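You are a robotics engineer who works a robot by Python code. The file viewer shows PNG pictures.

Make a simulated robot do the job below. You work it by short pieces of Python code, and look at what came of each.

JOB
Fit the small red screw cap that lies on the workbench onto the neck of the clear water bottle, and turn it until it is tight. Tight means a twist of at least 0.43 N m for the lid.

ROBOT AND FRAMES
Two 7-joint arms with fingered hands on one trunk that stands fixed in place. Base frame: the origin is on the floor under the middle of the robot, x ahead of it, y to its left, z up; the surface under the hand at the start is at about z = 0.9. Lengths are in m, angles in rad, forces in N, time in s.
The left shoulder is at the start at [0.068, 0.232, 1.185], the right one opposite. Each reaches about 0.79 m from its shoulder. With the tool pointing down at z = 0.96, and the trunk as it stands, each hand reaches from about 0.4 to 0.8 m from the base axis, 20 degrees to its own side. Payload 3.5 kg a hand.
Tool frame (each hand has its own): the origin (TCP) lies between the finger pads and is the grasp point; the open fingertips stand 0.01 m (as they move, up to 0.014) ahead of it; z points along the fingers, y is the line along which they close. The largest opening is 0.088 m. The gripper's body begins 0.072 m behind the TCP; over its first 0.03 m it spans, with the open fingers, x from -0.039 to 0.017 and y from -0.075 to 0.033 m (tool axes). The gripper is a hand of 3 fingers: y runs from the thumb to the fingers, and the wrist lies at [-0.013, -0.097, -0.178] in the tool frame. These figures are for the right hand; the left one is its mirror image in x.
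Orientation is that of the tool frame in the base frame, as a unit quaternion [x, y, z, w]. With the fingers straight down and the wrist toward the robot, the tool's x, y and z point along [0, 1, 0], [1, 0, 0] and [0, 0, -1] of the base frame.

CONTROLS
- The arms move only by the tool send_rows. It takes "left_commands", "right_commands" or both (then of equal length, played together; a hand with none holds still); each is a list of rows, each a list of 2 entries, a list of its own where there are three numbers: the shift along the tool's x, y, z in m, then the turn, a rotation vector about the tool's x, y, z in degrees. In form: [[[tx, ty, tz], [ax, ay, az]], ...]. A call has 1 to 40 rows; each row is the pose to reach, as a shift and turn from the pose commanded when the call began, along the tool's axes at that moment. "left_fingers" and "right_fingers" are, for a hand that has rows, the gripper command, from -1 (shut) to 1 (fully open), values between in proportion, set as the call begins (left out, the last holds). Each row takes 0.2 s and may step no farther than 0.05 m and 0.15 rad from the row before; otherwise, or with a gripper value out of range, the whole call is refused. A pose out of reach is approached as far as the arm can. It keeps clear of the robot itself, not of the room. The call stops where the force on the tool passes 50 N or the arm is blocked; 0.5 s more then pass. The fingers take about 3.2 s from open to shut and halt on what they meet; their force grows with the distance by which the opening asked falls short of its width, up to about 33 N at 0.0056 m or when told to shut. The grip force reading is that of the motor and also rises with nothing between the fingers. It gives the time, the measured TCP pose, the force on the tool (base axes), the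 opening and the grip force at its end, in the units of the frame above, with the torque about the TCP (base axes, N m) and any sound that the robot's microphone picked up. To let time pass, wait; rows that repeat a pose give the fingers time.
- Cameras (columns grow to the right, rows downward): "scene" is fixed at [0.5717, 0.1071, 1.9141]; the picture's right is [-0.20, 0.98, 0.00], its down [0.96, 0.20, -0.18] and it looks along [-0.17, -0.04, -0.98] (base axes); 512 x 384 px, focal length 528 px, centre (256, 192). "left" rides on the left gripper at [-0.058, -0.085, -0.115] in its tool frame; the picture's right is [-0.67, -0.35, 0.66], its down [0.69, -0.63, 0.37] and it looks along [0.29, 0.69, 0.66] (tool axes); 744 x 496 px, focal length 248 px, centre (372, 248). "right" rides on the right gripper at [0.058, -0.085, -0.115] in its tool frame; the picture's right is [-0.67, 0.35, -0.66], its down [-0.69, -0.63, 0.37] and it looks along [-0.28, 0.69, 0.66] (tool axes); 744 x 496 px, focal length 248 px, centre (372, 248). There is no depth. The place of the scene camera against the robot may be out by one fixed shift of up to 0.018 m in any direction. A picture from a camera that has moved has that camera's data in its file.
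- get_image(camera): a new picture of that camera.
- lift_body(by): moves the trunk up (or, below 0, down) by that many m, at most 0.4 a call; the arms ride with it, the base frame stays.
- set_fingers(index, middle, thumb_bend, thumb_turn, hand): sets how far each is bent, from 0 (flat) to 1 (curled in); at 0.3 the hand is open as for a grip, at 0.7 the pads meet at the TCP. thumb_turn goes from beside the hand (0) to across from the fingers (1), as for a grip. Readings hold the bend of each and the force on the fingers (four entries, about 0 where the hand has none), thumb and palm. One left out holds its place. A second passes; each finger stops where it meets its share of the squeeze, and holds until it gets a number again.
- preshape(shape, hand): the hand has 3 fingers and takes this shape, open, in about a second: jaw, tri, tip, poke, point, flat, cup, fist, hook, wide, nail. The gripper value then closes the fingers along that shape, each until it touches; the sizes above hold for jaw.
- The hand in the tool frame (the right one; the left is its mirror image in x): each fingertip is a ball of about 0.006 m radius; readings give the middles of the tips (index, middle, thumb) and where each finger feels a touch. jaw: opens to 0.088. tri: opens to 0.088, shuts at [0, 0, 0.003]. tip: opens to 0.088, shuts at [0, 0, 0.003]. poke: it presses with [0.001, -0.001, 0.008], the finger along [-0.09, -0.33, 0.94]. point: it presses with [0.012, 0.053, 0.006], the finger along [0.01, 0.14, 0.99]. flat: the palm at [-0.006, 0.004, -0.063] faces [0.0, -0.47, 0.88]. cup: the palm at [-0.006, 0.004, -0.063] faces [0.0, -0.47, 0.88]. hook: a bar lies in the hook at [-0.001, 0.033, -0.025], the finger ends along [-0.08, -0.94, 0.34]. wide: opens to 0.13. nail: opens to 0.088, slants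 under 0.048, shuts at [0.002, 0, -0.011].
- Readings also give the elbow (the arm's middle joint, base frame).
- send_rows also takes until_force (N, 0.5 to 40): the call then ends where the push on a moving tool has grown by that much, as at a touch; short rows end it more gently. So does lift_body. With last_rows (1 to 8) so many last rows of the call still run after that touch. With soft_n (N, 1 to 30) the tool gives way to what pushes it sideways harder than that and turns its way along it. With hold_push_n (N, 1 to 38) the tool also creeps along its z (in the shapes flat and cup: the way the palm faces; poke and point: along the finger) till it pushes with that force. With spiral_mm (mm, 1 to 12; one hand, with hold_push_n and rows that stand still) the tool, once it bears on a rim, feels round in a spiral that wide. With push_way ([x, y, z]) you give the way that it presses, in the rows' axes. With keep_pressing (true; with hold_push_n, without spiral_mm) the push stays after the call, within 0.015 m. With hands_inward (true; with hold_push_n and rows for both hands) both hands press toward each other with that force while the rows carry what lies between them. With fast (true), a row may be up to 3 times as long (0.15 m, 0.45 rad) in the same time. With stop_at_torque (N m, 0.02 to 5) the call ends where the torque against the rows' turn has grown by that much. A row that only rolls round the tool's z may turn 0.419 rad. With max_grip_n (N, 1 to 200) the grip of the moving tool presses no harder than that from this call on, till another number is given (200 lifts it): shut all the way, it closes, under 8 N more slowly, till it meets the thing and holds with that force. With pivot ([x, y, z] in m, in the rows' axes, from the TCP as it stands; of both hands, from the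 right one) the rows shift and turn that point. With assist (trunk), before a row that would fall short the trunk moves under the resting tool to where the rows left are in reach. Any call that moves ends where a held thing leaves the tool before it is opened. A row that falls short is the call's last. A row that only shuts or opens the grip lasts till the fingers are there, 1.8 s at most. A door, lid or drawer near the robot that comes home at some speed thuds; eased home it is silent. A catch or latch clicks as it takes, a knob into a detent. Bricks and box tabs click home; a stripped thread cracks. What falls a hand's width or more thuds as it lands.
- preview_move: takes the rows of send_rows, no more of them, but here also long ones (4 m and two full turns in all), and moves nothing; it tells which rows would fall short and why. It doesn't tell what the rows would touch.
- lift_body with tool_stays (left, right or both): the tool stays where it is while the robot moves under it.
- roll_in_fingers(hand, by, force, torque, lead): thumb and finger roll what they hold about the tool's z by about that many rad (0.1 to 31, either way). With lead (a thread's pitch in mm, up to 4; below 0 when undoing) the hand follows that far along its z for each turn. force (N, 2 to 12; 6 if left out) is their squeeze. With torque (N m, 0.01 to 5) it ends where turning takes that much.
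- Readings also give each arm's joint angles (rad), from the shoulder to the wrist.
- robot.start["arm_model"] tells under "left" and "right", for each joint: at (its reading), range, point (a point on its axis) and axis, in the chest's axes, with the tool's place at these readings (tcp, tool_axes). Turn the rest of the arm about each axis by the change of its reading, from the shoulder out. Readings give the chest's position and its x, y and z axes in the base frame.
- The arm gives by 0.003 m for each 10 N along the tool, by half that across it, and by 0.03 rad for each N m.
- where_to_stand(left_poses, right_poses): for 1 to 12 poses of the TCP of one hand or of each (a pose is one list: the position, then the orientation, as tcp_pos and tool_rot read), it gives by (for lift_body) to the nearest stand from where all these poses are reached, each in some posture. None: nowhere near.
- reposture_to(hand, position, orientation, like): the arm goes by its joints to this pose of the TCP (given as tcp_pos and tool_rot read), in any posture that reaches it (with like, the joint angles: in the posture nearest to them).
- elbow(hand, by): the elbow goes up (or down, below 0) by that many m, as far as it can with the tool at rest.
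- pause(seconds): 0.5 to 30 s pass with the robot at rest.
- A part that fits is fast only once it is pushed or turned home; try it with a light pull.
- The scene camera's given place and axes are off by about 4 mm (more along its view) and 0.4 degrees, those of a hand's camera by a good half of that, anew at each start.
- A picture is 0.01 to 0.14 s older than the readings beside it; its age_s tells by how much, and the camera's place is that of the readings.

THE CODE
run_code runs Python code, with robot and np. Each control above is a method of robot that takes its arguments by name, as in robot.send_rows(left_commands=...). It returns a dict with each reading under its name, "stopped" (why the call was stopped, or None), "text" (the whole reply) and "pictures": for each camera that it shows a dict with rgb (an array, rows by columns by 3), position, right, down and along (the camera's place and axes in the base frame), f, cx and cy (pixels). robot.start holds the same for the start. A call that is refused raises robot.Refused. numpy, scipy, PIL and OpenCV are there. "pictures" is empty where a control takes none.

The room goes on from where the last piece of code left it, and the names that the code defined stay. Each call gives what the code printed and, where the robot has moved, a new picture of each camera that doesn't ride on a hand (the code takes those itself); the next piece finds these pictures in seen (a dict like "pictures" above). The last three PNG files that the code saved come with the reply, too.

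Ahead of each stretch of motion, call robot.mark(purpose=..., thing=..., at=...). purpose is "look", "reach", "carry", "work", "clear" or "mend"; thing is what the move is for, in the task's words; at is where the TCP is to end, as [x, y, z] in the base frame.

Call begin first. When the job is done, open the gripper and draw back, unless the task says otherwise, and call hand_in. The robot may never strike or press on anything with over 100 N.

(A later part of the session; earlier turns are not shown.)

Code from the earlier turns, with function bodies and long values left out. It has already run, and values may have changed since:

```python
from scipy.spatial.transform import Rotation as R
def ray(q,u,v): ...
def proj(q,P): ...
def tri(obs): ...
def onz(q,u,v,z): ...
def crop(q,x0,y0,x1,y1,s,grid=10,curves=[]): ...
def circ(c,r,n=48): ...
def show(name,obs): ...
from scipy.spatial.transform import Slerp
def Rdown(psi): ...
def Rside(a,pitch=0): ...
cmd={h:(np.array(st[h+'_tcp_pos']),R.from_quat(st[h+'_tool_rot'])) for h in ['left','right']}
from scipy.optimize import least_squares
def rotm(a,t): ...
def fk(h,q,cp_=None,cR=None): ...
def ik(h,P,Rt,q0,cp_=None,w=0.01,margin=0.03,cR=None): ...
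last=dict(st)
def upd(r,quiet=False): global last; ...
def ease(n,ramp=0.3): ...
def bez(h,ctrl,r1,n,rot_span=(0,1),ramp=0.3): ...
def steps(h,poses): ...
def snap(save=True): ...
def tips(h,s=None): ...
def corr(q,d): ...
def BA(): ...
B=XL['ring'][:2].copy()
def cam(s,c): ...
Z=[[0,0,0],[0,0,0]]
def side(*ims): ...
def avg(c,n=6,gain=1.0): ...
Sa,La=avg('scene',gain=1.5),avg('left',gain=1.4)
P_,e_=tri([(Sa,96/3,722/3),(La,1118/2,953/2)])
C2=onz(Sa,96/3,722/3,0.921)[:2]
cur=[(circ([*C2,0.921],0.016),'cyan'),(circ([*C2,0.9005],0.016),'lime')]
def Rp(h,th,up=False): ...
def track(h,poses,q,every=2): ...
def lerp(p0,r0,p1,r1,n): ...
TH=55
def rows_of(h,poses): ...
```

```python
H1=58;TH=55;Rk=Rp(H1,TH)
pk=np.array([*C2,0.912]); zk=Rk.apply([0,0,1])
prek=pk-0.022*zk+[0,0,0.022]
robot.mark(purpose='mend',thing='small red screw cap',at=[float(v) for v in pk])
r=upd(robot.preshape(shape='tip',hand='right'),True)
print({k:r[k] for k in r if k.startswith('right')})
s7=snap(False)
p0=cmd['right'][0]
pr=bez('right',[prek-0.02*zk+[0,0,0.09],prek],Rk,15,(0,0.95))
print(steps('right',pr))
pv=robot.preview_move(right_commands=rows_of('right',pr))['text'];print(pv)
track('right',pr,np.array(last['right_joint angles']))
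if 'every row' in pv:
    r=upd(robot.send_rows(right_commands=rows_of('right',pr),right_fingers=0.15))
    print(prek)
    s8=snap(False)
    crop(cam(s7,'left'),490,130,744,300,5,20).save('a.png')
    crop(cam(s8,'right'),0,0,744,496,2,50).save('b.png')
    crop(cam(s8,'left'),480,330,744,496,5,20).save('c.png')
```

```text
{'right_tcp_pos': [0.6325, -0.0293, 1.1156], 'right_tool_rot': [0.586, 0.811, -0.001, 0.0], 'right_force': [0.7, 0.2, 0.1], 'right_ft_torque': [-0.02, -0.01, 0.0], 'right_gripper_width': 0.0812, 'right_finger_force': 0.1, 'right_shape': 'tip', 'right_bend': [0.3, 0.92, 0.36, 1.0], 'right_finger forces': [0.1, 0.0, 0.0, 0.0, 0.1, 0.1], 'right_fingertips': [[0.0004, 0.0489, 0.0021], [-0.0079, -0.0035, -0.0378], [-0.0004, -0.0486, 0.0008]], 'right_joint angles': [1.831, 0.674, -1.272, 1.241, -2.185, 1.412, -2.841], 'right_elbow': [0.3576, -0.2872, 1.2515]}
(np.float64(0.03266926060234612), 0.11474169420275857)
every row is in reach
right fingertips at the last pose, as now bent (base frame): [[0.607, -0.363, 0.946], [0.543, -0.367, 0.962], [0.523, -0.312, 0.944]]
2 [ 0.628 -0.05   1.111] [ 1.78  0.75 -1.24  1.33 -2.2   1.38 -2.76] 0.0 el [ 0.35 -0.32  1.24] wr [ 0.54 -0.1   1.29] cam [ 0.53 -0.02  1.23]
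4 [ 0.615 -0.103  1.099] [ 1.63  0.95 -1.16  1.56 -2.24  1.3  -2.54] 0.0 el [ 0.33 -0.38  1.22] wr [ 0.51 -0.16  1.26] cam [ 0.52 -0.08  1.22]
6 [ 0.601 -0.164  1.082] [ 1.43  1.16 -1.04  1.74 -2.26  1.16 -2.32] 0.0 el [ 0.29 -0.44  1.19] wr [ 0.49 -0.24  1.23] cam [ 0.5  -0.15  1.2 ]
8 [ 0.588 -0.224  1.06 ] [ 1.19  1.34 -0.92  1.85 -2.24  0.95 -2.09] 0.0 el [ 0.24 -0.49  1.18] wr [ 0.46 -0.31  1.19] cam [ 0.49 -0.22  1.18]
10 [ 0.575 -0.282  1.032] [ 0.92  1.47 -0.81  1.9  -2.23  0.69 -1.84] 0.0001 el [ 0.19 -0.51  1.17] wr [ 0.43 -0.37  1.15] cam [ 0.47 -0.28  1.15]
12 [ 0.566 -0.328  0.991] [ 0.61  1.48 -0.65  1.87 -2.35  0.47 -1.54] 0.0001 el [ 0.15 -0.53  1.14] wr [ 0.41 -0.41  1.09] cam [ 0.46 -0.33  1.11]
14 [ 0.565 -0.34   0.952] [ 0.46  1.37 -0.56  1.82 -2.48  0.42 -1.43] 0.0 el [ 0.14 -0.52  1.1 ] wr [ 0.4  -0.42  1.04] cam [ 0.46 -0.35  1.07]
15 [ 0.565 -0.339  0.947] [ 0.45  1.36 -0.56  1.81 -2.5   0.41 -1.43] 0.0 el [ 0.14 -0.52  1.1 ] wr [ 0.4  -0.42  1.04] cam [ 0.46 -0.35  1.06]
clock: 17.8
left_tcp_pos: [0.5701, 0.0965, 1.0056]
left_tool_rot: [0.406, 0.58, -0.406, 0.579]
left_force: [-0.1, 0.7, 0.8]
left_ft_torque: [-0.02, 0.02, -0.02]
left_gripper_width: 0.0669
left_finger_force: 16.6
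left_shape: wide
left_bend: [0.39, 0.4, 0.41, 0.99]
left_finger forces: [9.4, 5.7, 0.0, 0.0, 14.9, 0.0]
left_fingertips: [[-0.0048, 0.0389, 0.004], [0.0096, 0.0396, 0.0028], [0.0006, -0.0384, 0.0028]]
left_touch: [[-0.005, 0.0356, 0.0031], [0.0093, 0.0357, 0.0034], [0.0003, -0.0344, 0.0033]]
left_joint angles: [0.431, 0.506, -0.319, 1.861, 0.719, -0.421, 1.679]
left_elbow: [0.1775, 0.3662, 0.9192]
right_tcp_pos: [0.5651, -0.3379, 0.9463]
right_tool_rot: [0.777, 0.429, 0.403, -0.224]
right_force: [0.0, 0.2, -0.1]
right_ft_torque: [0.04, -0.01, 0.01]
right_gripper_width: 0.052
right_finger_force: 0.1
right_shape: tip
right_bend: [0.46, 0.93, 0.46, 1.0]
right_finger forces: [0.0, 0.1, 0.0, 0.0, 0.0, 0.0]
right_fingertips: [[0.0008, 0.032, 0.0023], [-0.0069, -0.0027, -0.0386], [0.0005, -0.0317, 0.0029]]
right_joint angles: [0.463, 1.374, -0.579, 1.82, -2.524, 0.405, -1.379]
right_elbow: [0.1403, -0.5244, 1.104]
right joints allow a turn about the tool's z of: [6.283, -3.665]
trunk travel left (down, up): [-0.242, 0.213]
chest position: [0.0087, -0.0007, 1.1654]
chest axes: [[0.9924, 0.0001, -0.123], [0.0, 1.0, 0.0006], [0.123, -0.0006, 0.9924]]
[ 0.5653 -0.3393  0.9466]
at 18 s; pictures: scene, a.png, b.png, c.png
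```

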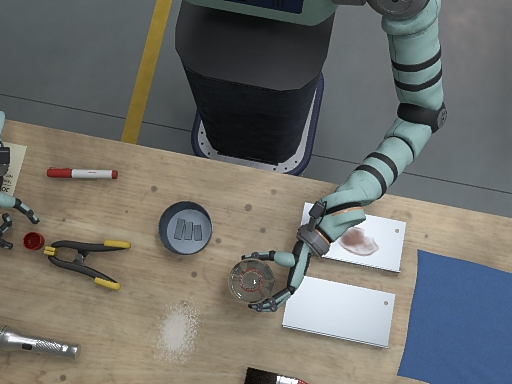

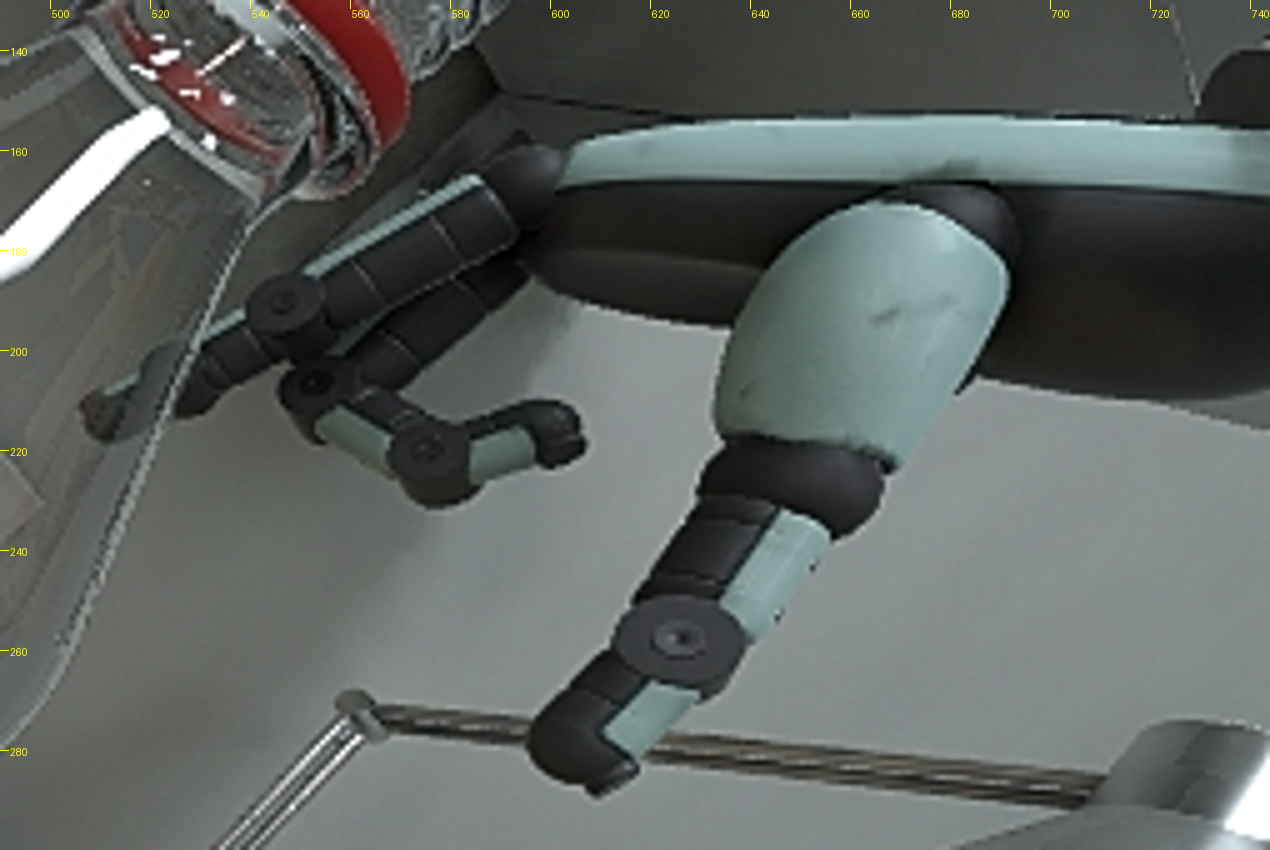

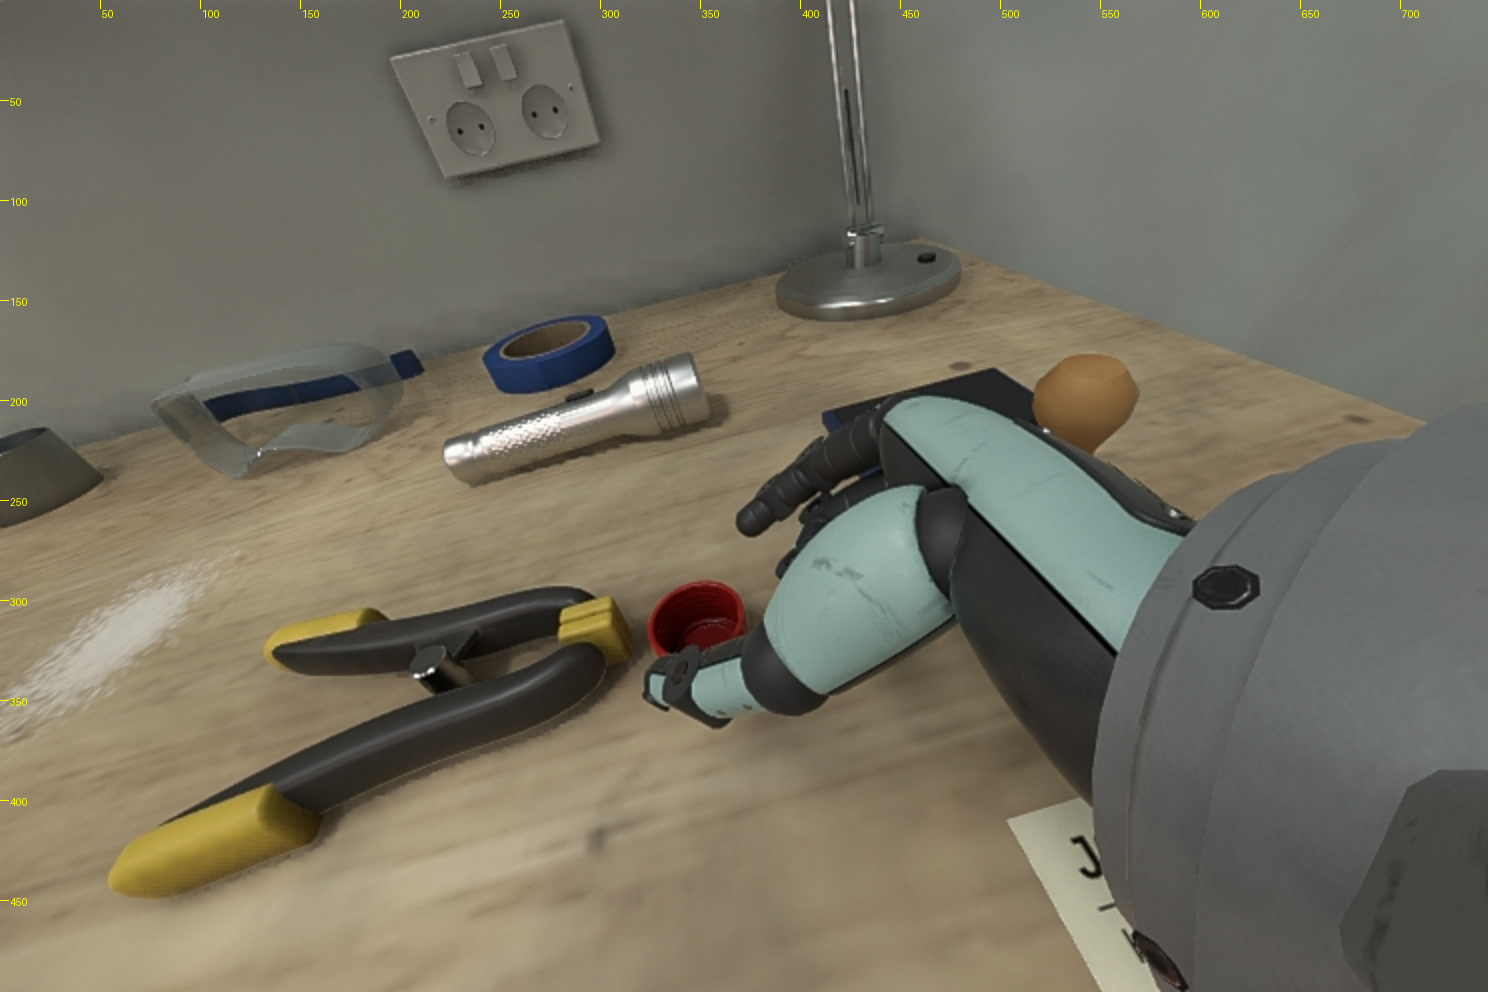

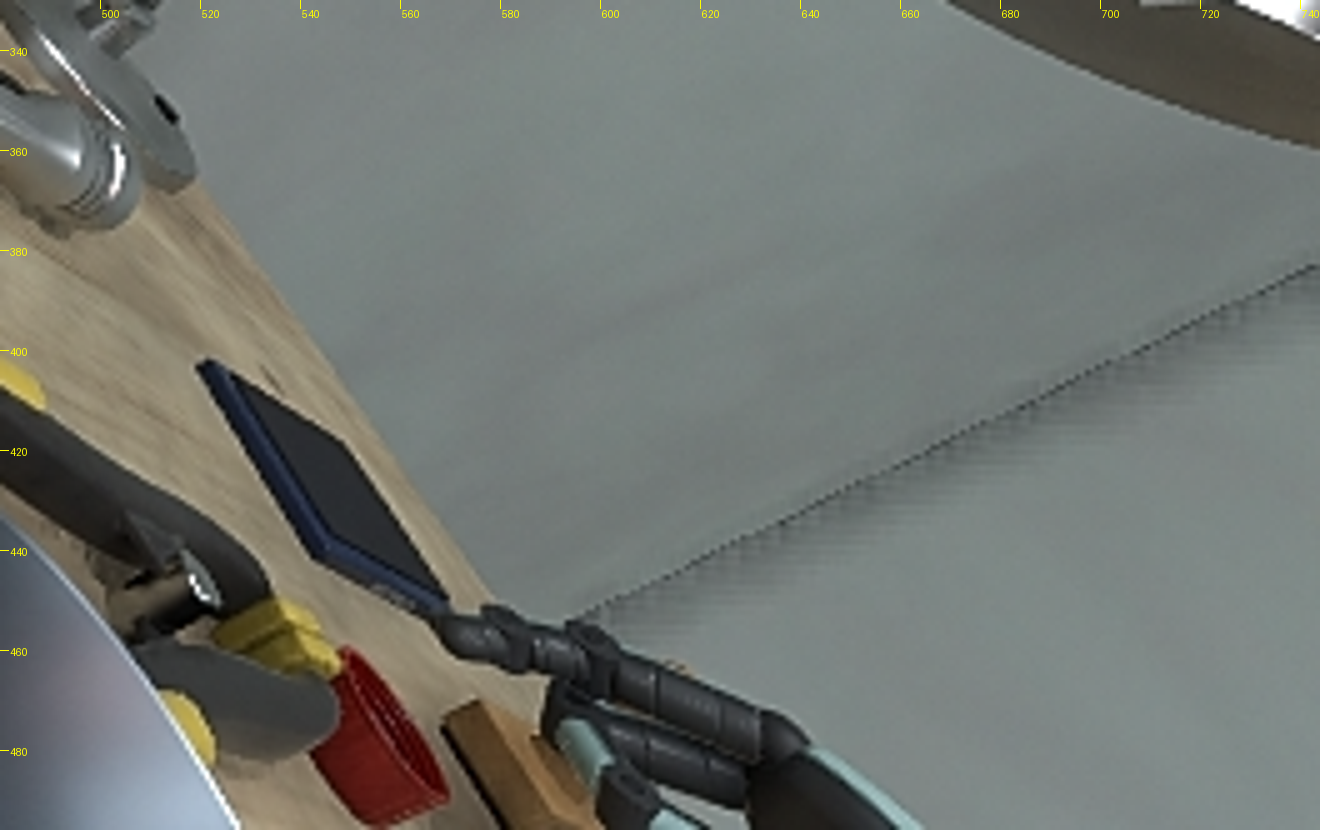

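```python
Sa,La,Ra=avg('scene',gain=1.3),avg('left',gain=1.5),avg('right',gain=1.4)
cur=[(circ([*C2,0.921],0.0165),'cyan'),(circ([*C2,0.9005],0.0165),'lime'),(tips('right'),'yellow')]
crop(Sa,0,190,70,270,12,10,curves=cur).save('a.png')
crop(Ra,300,240,420,370,8,10,curves=cur).save('b.png')
crop(La,520,436,620,496,12,10,curves=cur).save('c.png')
# finger joints in tool frame from the earlier side view
q=cam(s7,'left');P7=np.array(s7['state']['right_tcp_pos']);R7=R.from_quat(s7['state']['right_tool_rot'])
def ontoolx(q,u,v,P,Rt,x):
    o,d=ray(q,u,v);o=Rt.inv().apply(o-P);d=Rt.inv().apply(d);return o+d*(x-o[0])/d[0]
for n,(u,v,x) in dict(mPIP=(318,383,-0.003),mDIP=(427,447,-0.002),mtip=(552,432,-0.008),tIP=(680,637,0.007),ttip=(572,738,0),iPIP=(283,300,0.01)).items():
    print(n,ontoolx(q,490+u/5,130+v/5,P7,R7,x))
```

```text
mPIP [-0.003   0.0265 -0.0247]
mDIP [-0.002   0.0029 -0.0244]
mtip [-0.008  -0.0061 -0.0385]
tIP [ 0.007  -0.047  -0.0167]
ttip [ 0.     -0.0479  0.0019]
iPIP [ 0.01    0.0372 -0.0305]
at 18 s; pictures: a.png, b.png, c.png
```

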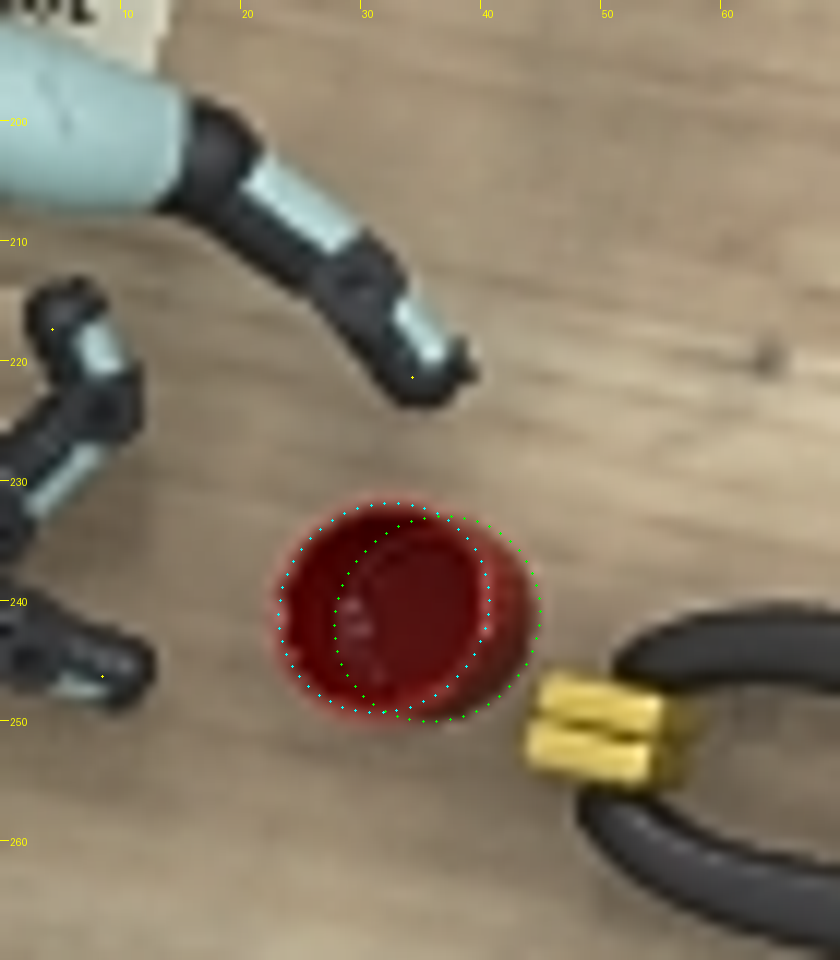

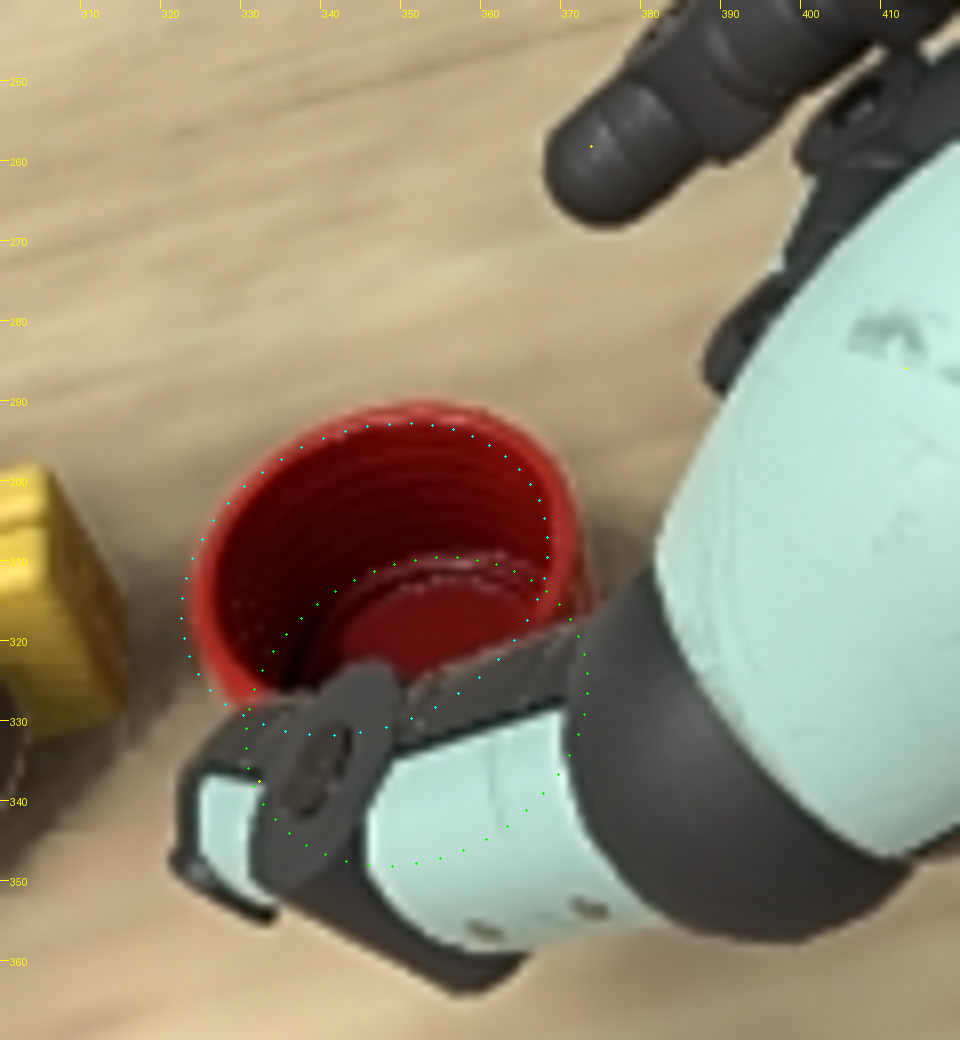

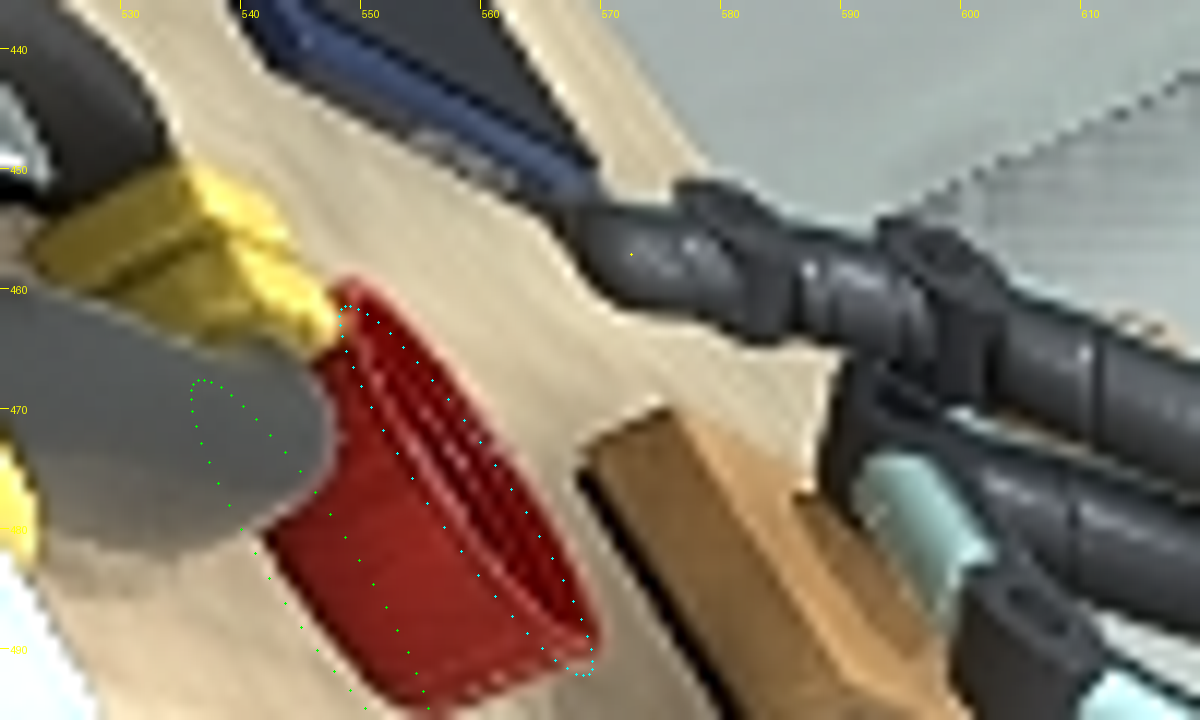

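```python
def fit_circle(obs,c0,r0,n0=(0,0,1),free_n=False,free_r=True,prior=None):
    # obs: list of (cam,[(u,v),...]) points on the circle's image
    n0=np.array(n0,float)
    def un(x):
        n=R.from_rotvec([x[4],x[5],0]).apply(n0) if free_n else n0
        return x[:3],(x[3] if free_r else r0),n
    def f(x):
        c,r_,n=un(x);P=circ3(c,r_,n,720);res=[]
        for q,pts in obs:
            uv=proj(q,P);t=np.roll(uv,-1,0)-np.roll(uv,1,0);t/=np.linalg.norm(t,axis=1)[:,None]
            for p_ in np.array(pts):
                i=np.argmin(np.linalg.norm(uv-p_,axis=1));d=p_-uv[i];res.append(d[0]*t[i,1]-d[1]*t[i,0])
        res+=list(1e-3*x[3:])
        if prior is not None: res+=list((x[:3]-c0)/prior)
        return np.array(res)
    s=least_squares(f,np.r_[c0,r0,0,0],x_scale=[1e-3]*4+[0.05]*2,diff_step=None)
    return (*un(s.x),np.sqrt(np.mean(s.fun**2)))
def circ3(c,r_,n,k=60):
    n=np.asarray(n,float);n=n/np.linalg.norm(n);a=np.cross(n,[0.3,1,0.1]);a/=np.linalg.norm(a);b=np.cross(n,a)
    t=np.linspace(0,2*np.pi,k,endpoint=False)[:,None];return np.asarray(c)+r_*(np.cos(t)*a+np.sin(t)*b)
def px(x0,y0,s,pts): return [(x0+u/s,y0+v/s) for u,v in pts]
obs=[(Ra,px(300,240,8,[(190,600),(200,535),(240,472),(310,422),(420,399),(500,416),(560,468),(581,530),(205,668),(232,705)])),
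     (Sa,px(0,190,12,[(272,610),(310,528),(390,495),(465,528),(490,600),(380,722),(300,690)])),
     (La,px(520,436,12,[(350,276),(420,332),(500,440),(570,560),(600,640),(390,440),(470,560)]))]
c,r_,n,e=fit_circle(obs,np.array([*C2,0.921]),0.0165);print(c,r_,e)
print(tri([(Sa,31.8,240.7),(Ra,348.3,310.3),(La,558.75,475.3)]))
print(tri([(Sa,9.4,245.7),(Ra,375.75,261),(La,572.9,457.5)]),tips('right'))
print(onz(Sa,34.8,220.7,tips('right')[2,2]))
```

```text
[ 0.5756 -0.3256  0.9215] 0.01782297596634364 0.5027879961099533
(array([ 0.5754, -0.3253,  0.921 ]), [array([-0.5,  0.1]), array([-1.1, -0.3]), array([-0.1,  0.8])])
(array([ 0.5922, -0.3529,  0.9448]), [array([-0.5,  0. ]), array([-1.3, -0.8]), array([-0.1,  0.9])]) [[ 0.5934 -0.3529  0.9456]
 [ 0.5439 -0.3666  0.9629]
 [ 0.5397 -0.3188  0.9451]]
[ 0.5381 -0.3184  0.9451]
at 18 s; pictures: none, as the robot has not moved
```

```python
hd=np.array([np.cos(np.radians(H1)),np.sin(np.radians(H1)),0])
C2r=np.array([0.5766,-0.3255])
pk=np.array([*C2r,0.9103])+0.0007*hd-Rk.apply([0.0003,0,0.0027])
pr=bez('right',[pk-0.006*hd+[0,0,0.012],pk],Rk,6)
def brief(r,h='right'):
    print('t',r['clock'],'stopped',r['stopped'],r.get('heard'))
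    for hh in ([h] if h!='both' else ['left','right']):
        for k in r:
            if k.startswith(hh): print(' ',k,r[k])
r=upd(robot.send_rows(right_commands=rows_of('right',pr),right_fingers=0.0),True);brief(r);print(pk)
Sa,La,Ra=avg('scene',gain=1.3),avg('left',gain=1.5),avg('right',gain=1.4)
cur=[(circ([0.5755,-0.3254,0.921],0.017),'cyan'),(circ([0.5755,-0.3254,0.9095],0.017),'lime'),(tips('right'),'yellow'),(np.array([0.5755,-0.3254,0.9095]),'white'),(np.linspace(tips('right')[0],tips('right')[2],12),'orange')]
crop(Sa,0,200,70,275,12,10,curves=cur).save('a.png')
crop(Ra,300,230,420,360,8,10,curves=cur).save('b.png')
crop(La,510,436,610,496,12,10,curves=cur).save('c.png')
```

```text
t 19.3 stopped None None
  right_tcp_pos [0.5764, -0.3275, 0.9111]
  right_tool_rot [0.774, 0.43, 0.406, -0.225]
  right_force [-0.3, -0.1, 0.1]
  right_ft_torque [0.0, -0.03, 0.0]
  right_gripper_width 0.0415
  right_finger_force 0.0
  right_shape tip
  right_bend [0.5, 0.93, 0.52, 1.0]
  right_finger forces [0.0, 0.0, 0.1, 0.0, 0.0, 0.0]
  right_fingertips [[-0.0001, 0.0279, 0.0032], [-0.0071, -0.0025, -0.0401], [0.0003, -0.0277, 0.0033]]
  right_joint angles [0.461, 1.248, -0.592, 1.745, -2.611, 0.398, -1.398]
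  right_elbow [0.1491, -0.5137, 1.0699]
  right joints allow a turn about the tool's z of [2.967, -2.269]
[ 0.5757 -0.3269  0.9116]
at 19 s; pictures: scene, a.png, b.png, c.png
```

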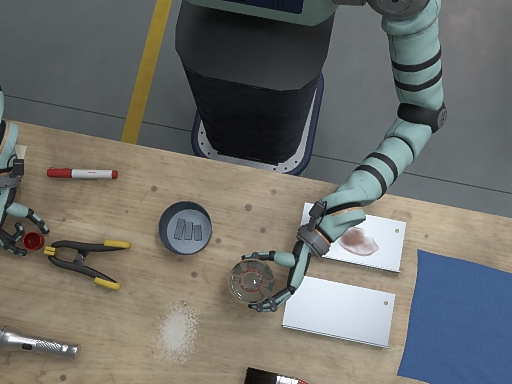

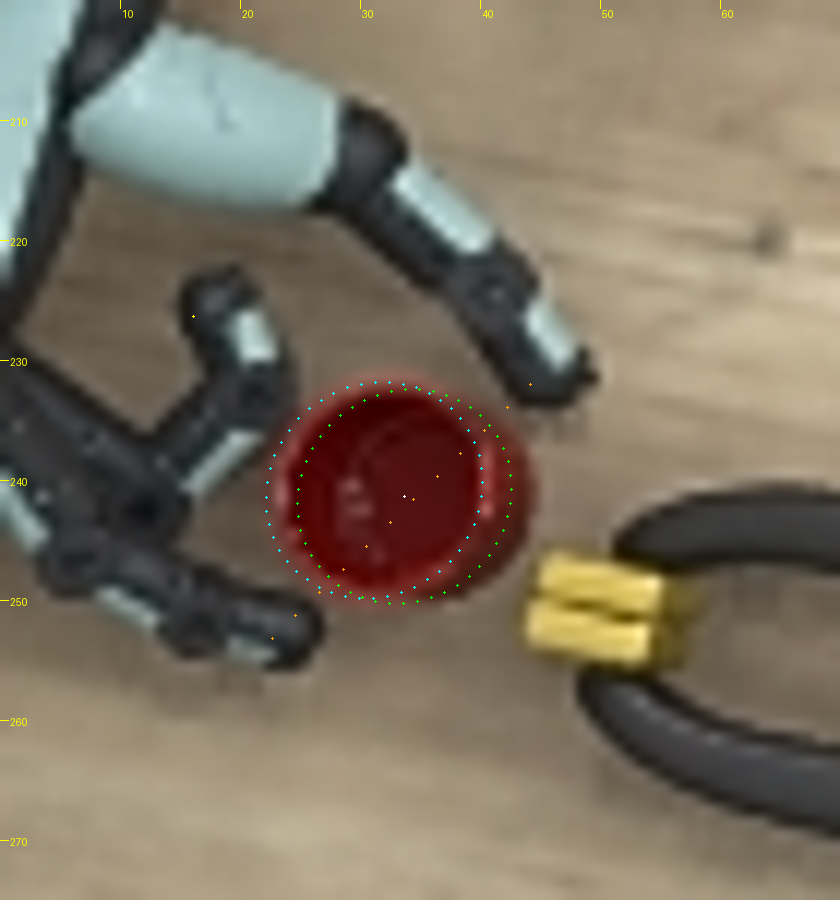

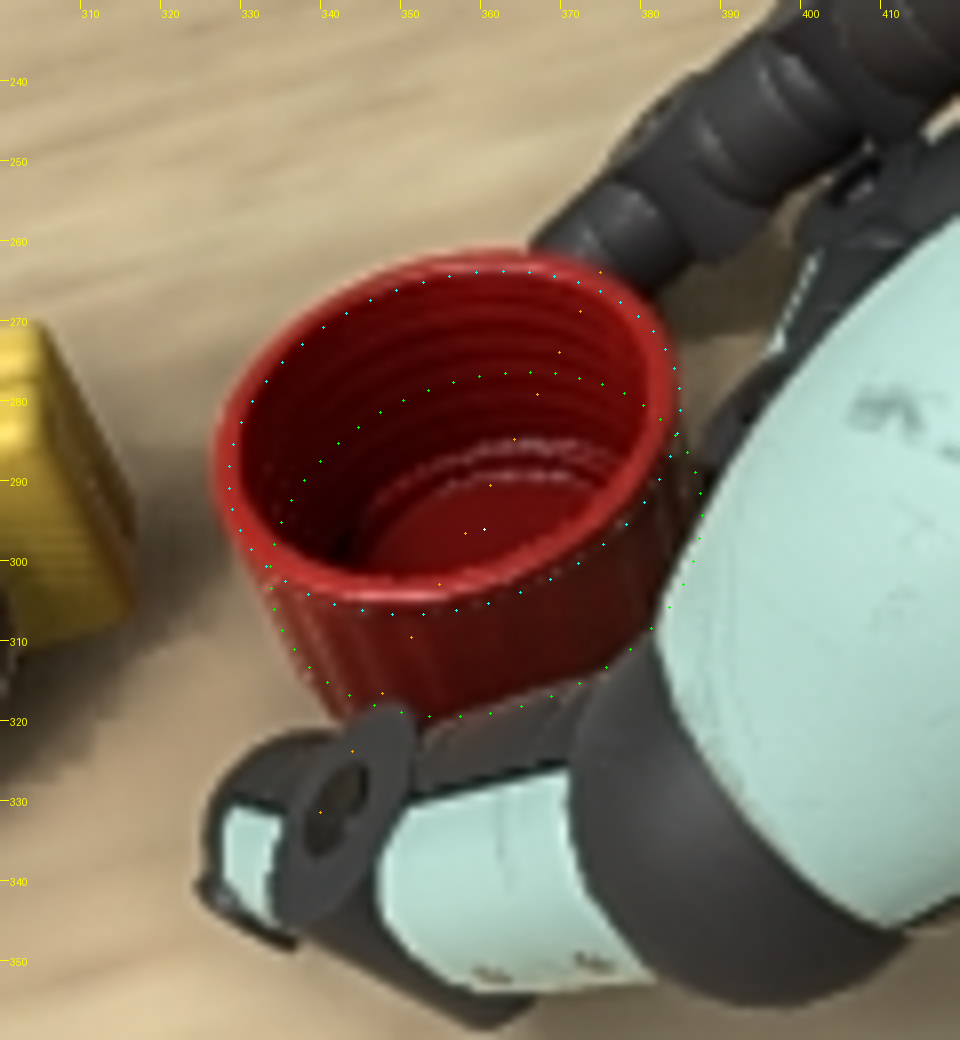

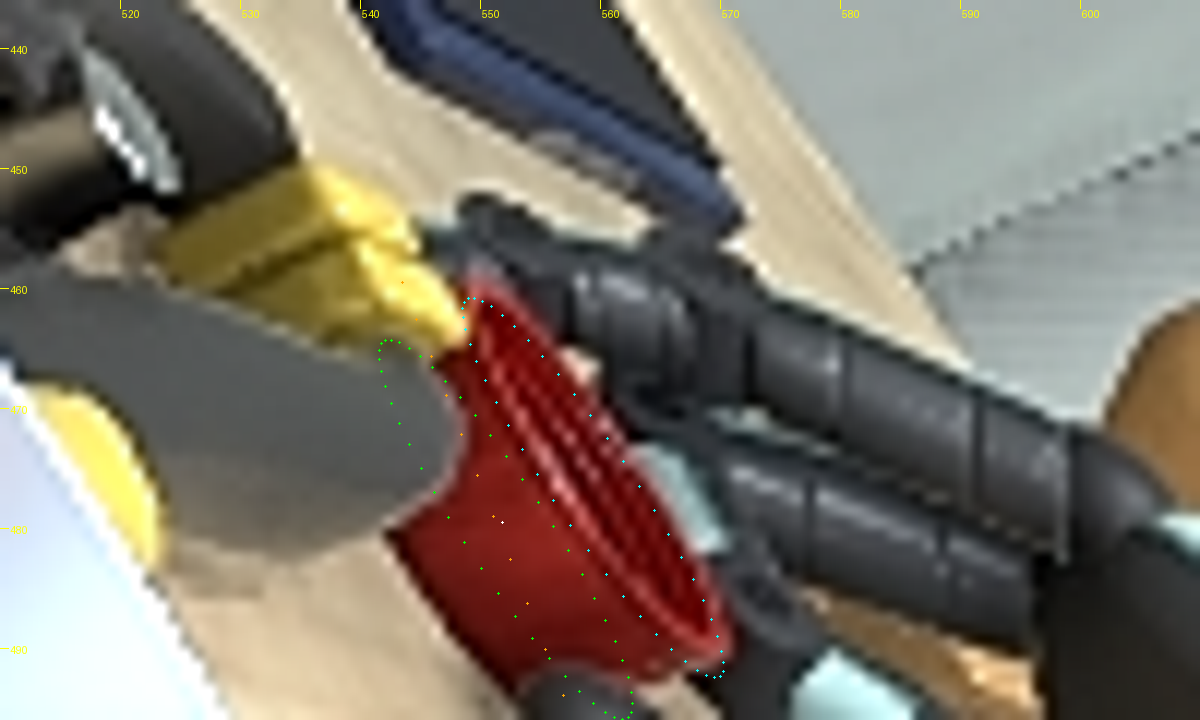

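```python
r=upd(robot.send_rows(right_commands=[Z],right_fingers=-1,max_grip_n=3),True);brief(r,'both')
Ra0=Ra
Sa,La,Ra=avg('scene',gain=1.3),avg('left',gain=1.5),avg('right',gain=1.4)
Ra1=Ra
crop(Sa,0,200,70,275,12,10).save('a.png')
side(crop(Ra0,310,240,410,350,7,10),crop(Ra,310,240,410,350,7,10)).save('b.png')
```

```text
t 20.5 stopped None None
  left_tcp_pos [0.5701, 0.0966, 1.0055]
  left_tool_rot [0.406, 0.58, -0.406, 0.579]
  left_force [0.6, 0.4, -0.3]
  left_mean force [0.0, 0.98, 0.1]
  left_ft_torque [0.0, 0.0, 0.02]
  left_gripper_width 0.0672
  left_finger_force 15.6
  left_shape wide
  left_bend [0.39, 0.4, 0.41, 0.99]
  left_finger forces [9.4, 5.7, 0.0, 0.0, 14.6, 0.1]
  left_fingertips [[-0.0048, 0.0389, 0.004], [0.0096, 0.0396, 0.0028], [0.0006, -0.0384, 0.0028]]
  left_touch [[-0.0048, 0.0364, 0.0018], [0.0086, 0.0359, 0.0034], [0.0, -0.0342, 0.003]]
  left_joint angles [0.431, 0.506, -0.319, 1.861, 0.719, -0.421, 1.677]
  left_elbow [0.1775, 0.3662, 0.9192]
  right_tcp_pos [0.5764, -0.3277, 0.9113]
  right_tool_rot [0.774, 0.43, 0.406, -0.225]
  right_force [0.2, -0.2, 1.1]
  right_mean force [-0.06, 0.21, 0.1]
  right_ft_torque [0.01, 0.01, -0.01]
  right_gripper_width 0.0313
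  right_finger_force 2.6
  right_shape tip
  right_bend [0.55, 0.96, 0.55, 1.0]
  right_finger forces [2.8, 0.0, 0.1, 0.1, 2.8, 0.0]
  right_fingertips [[0.0003, 0.0206, 0.0025], [-0.0068, -0.003, -0.043], [0.0001, -0.0221, 0.0025]]
  right_touch [[-0.0005, 0.0174, 0.0038], None, [0.0001, -0.0168, 0.0017]]
  right_joint angles [0.461, 1.248, -0.592, 1.745, -2.611, 0.398, -1.398]
  right_elbow [0.1491, -0.5137, 1.0699]
  right joints allow a turn about the tool's z of [2.967, -2.269]
at 21 s; pictures: scene, a.png, b.png
```

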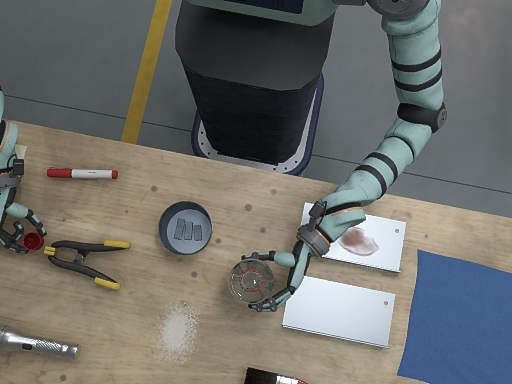

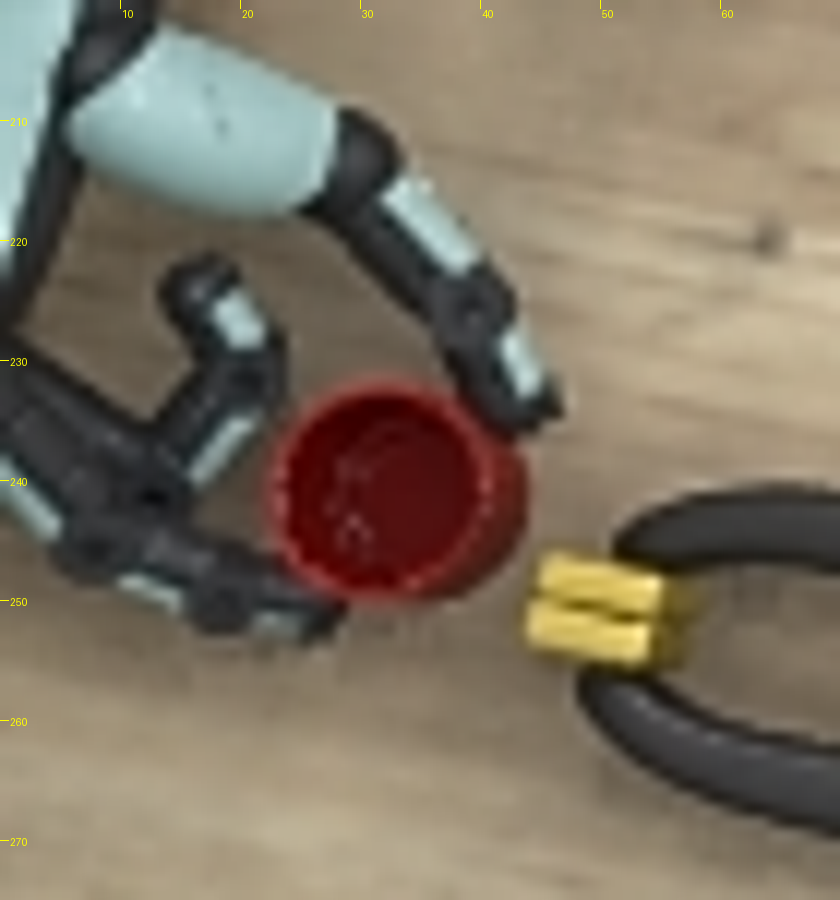

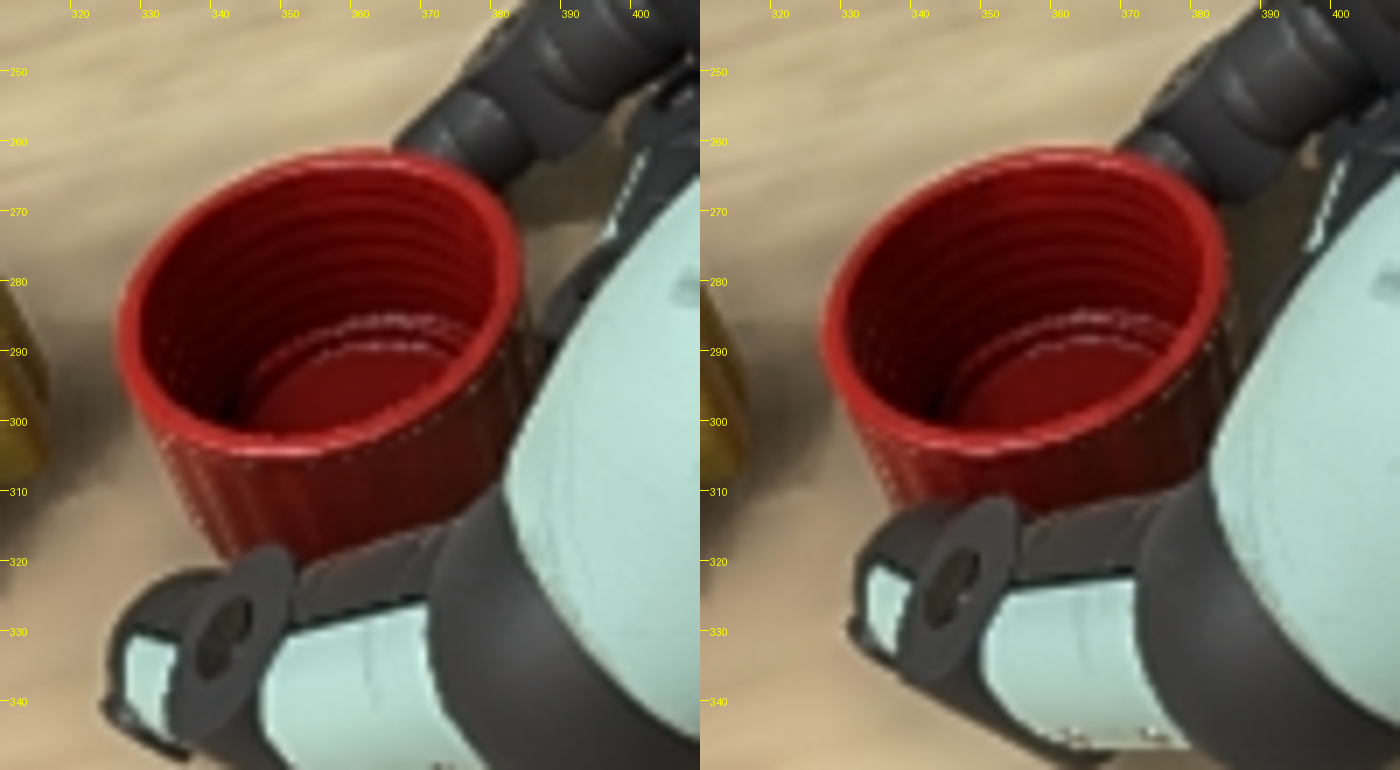

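```python
p0,r0=cmd['right']
robot.mark(purpose='mend',thing='small red screw cap',at=[float(v) for v in p0+[0,0,0.012]])
pr=bez('right',[p0+[0,0,0.012]],r0,3)
r=upd(robot.send_rows(right_commands=rows_of('right',pr)),True);brief(r)
Ra2=avg('right',gain=1.4)
side(crop(Ra1,310,240,410,350,7,10),crop(Ra2,310,240,410,350,7,10)).save('b.png')
def redmask(q):
    a=q['rgb'].astype(float);return np.clip(((a[...,0]+3)/(a[...,1]+a[...,2]+6)-0.8)/0.4,0,1)
def cen(q,box):
    m=redmask(q)[box[1]:box[3],box[0]:box[2]];v,u=np.indices(m.shape);return m.sum(),(m*u).sum()/m.sum()+box[0],(m*v).sum()/m.sum()+box[1]
bx=(300,230,420,350)
print(cen(Ra1,bx),cen(Ra2,bx))
```

```text
t 21.4 stopped None None
  right_tcp_pos [0.5747, -0.3276, 0.923]
  right_tool_rot [0.775, 0.429, 0.406, -0.225]
  right_force [0.3, -0.7, -0.3]
  right_ft_torque [0.01, 0.0, -0.01]
  right_gripper_width 0.0316
  right_finger_force 3.3
  right_shape tip
  right_bend [0.55, 0.97, 0.55, 1.0]
  right_finger forces [2.8, 0.0, 0.0, 0.1, 2.8, 0.0]
  right_fingertips [[0.0003, 0.0206, 0.0025], [-0.0068, -0.0025, -0.0445], [0.0001, -0.0221, 0.0025]]
  right_touch [[-0.0005, 0.0172, 0.0034], None, [-0.0009, -0.0168, 0.0017]]
  right_joint angles [0.473, 1.274, -0.59, 1.766, -2.592, 0.414, -1.396]
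  right_elbow [0.1514, -0.5146, 1.077]
  right joints allow a turn about the tool's z of [2.967, -2.269]
(np.float64(2557.2283245589633), np.float64(354.57595740623066), np.float64(287.2089307809759)) (np.float64(2548.3725999007997), np.float64(355.21421173876007), np.float64(288.0310695459315))
at 21 s; pictures: scene, b.png
```

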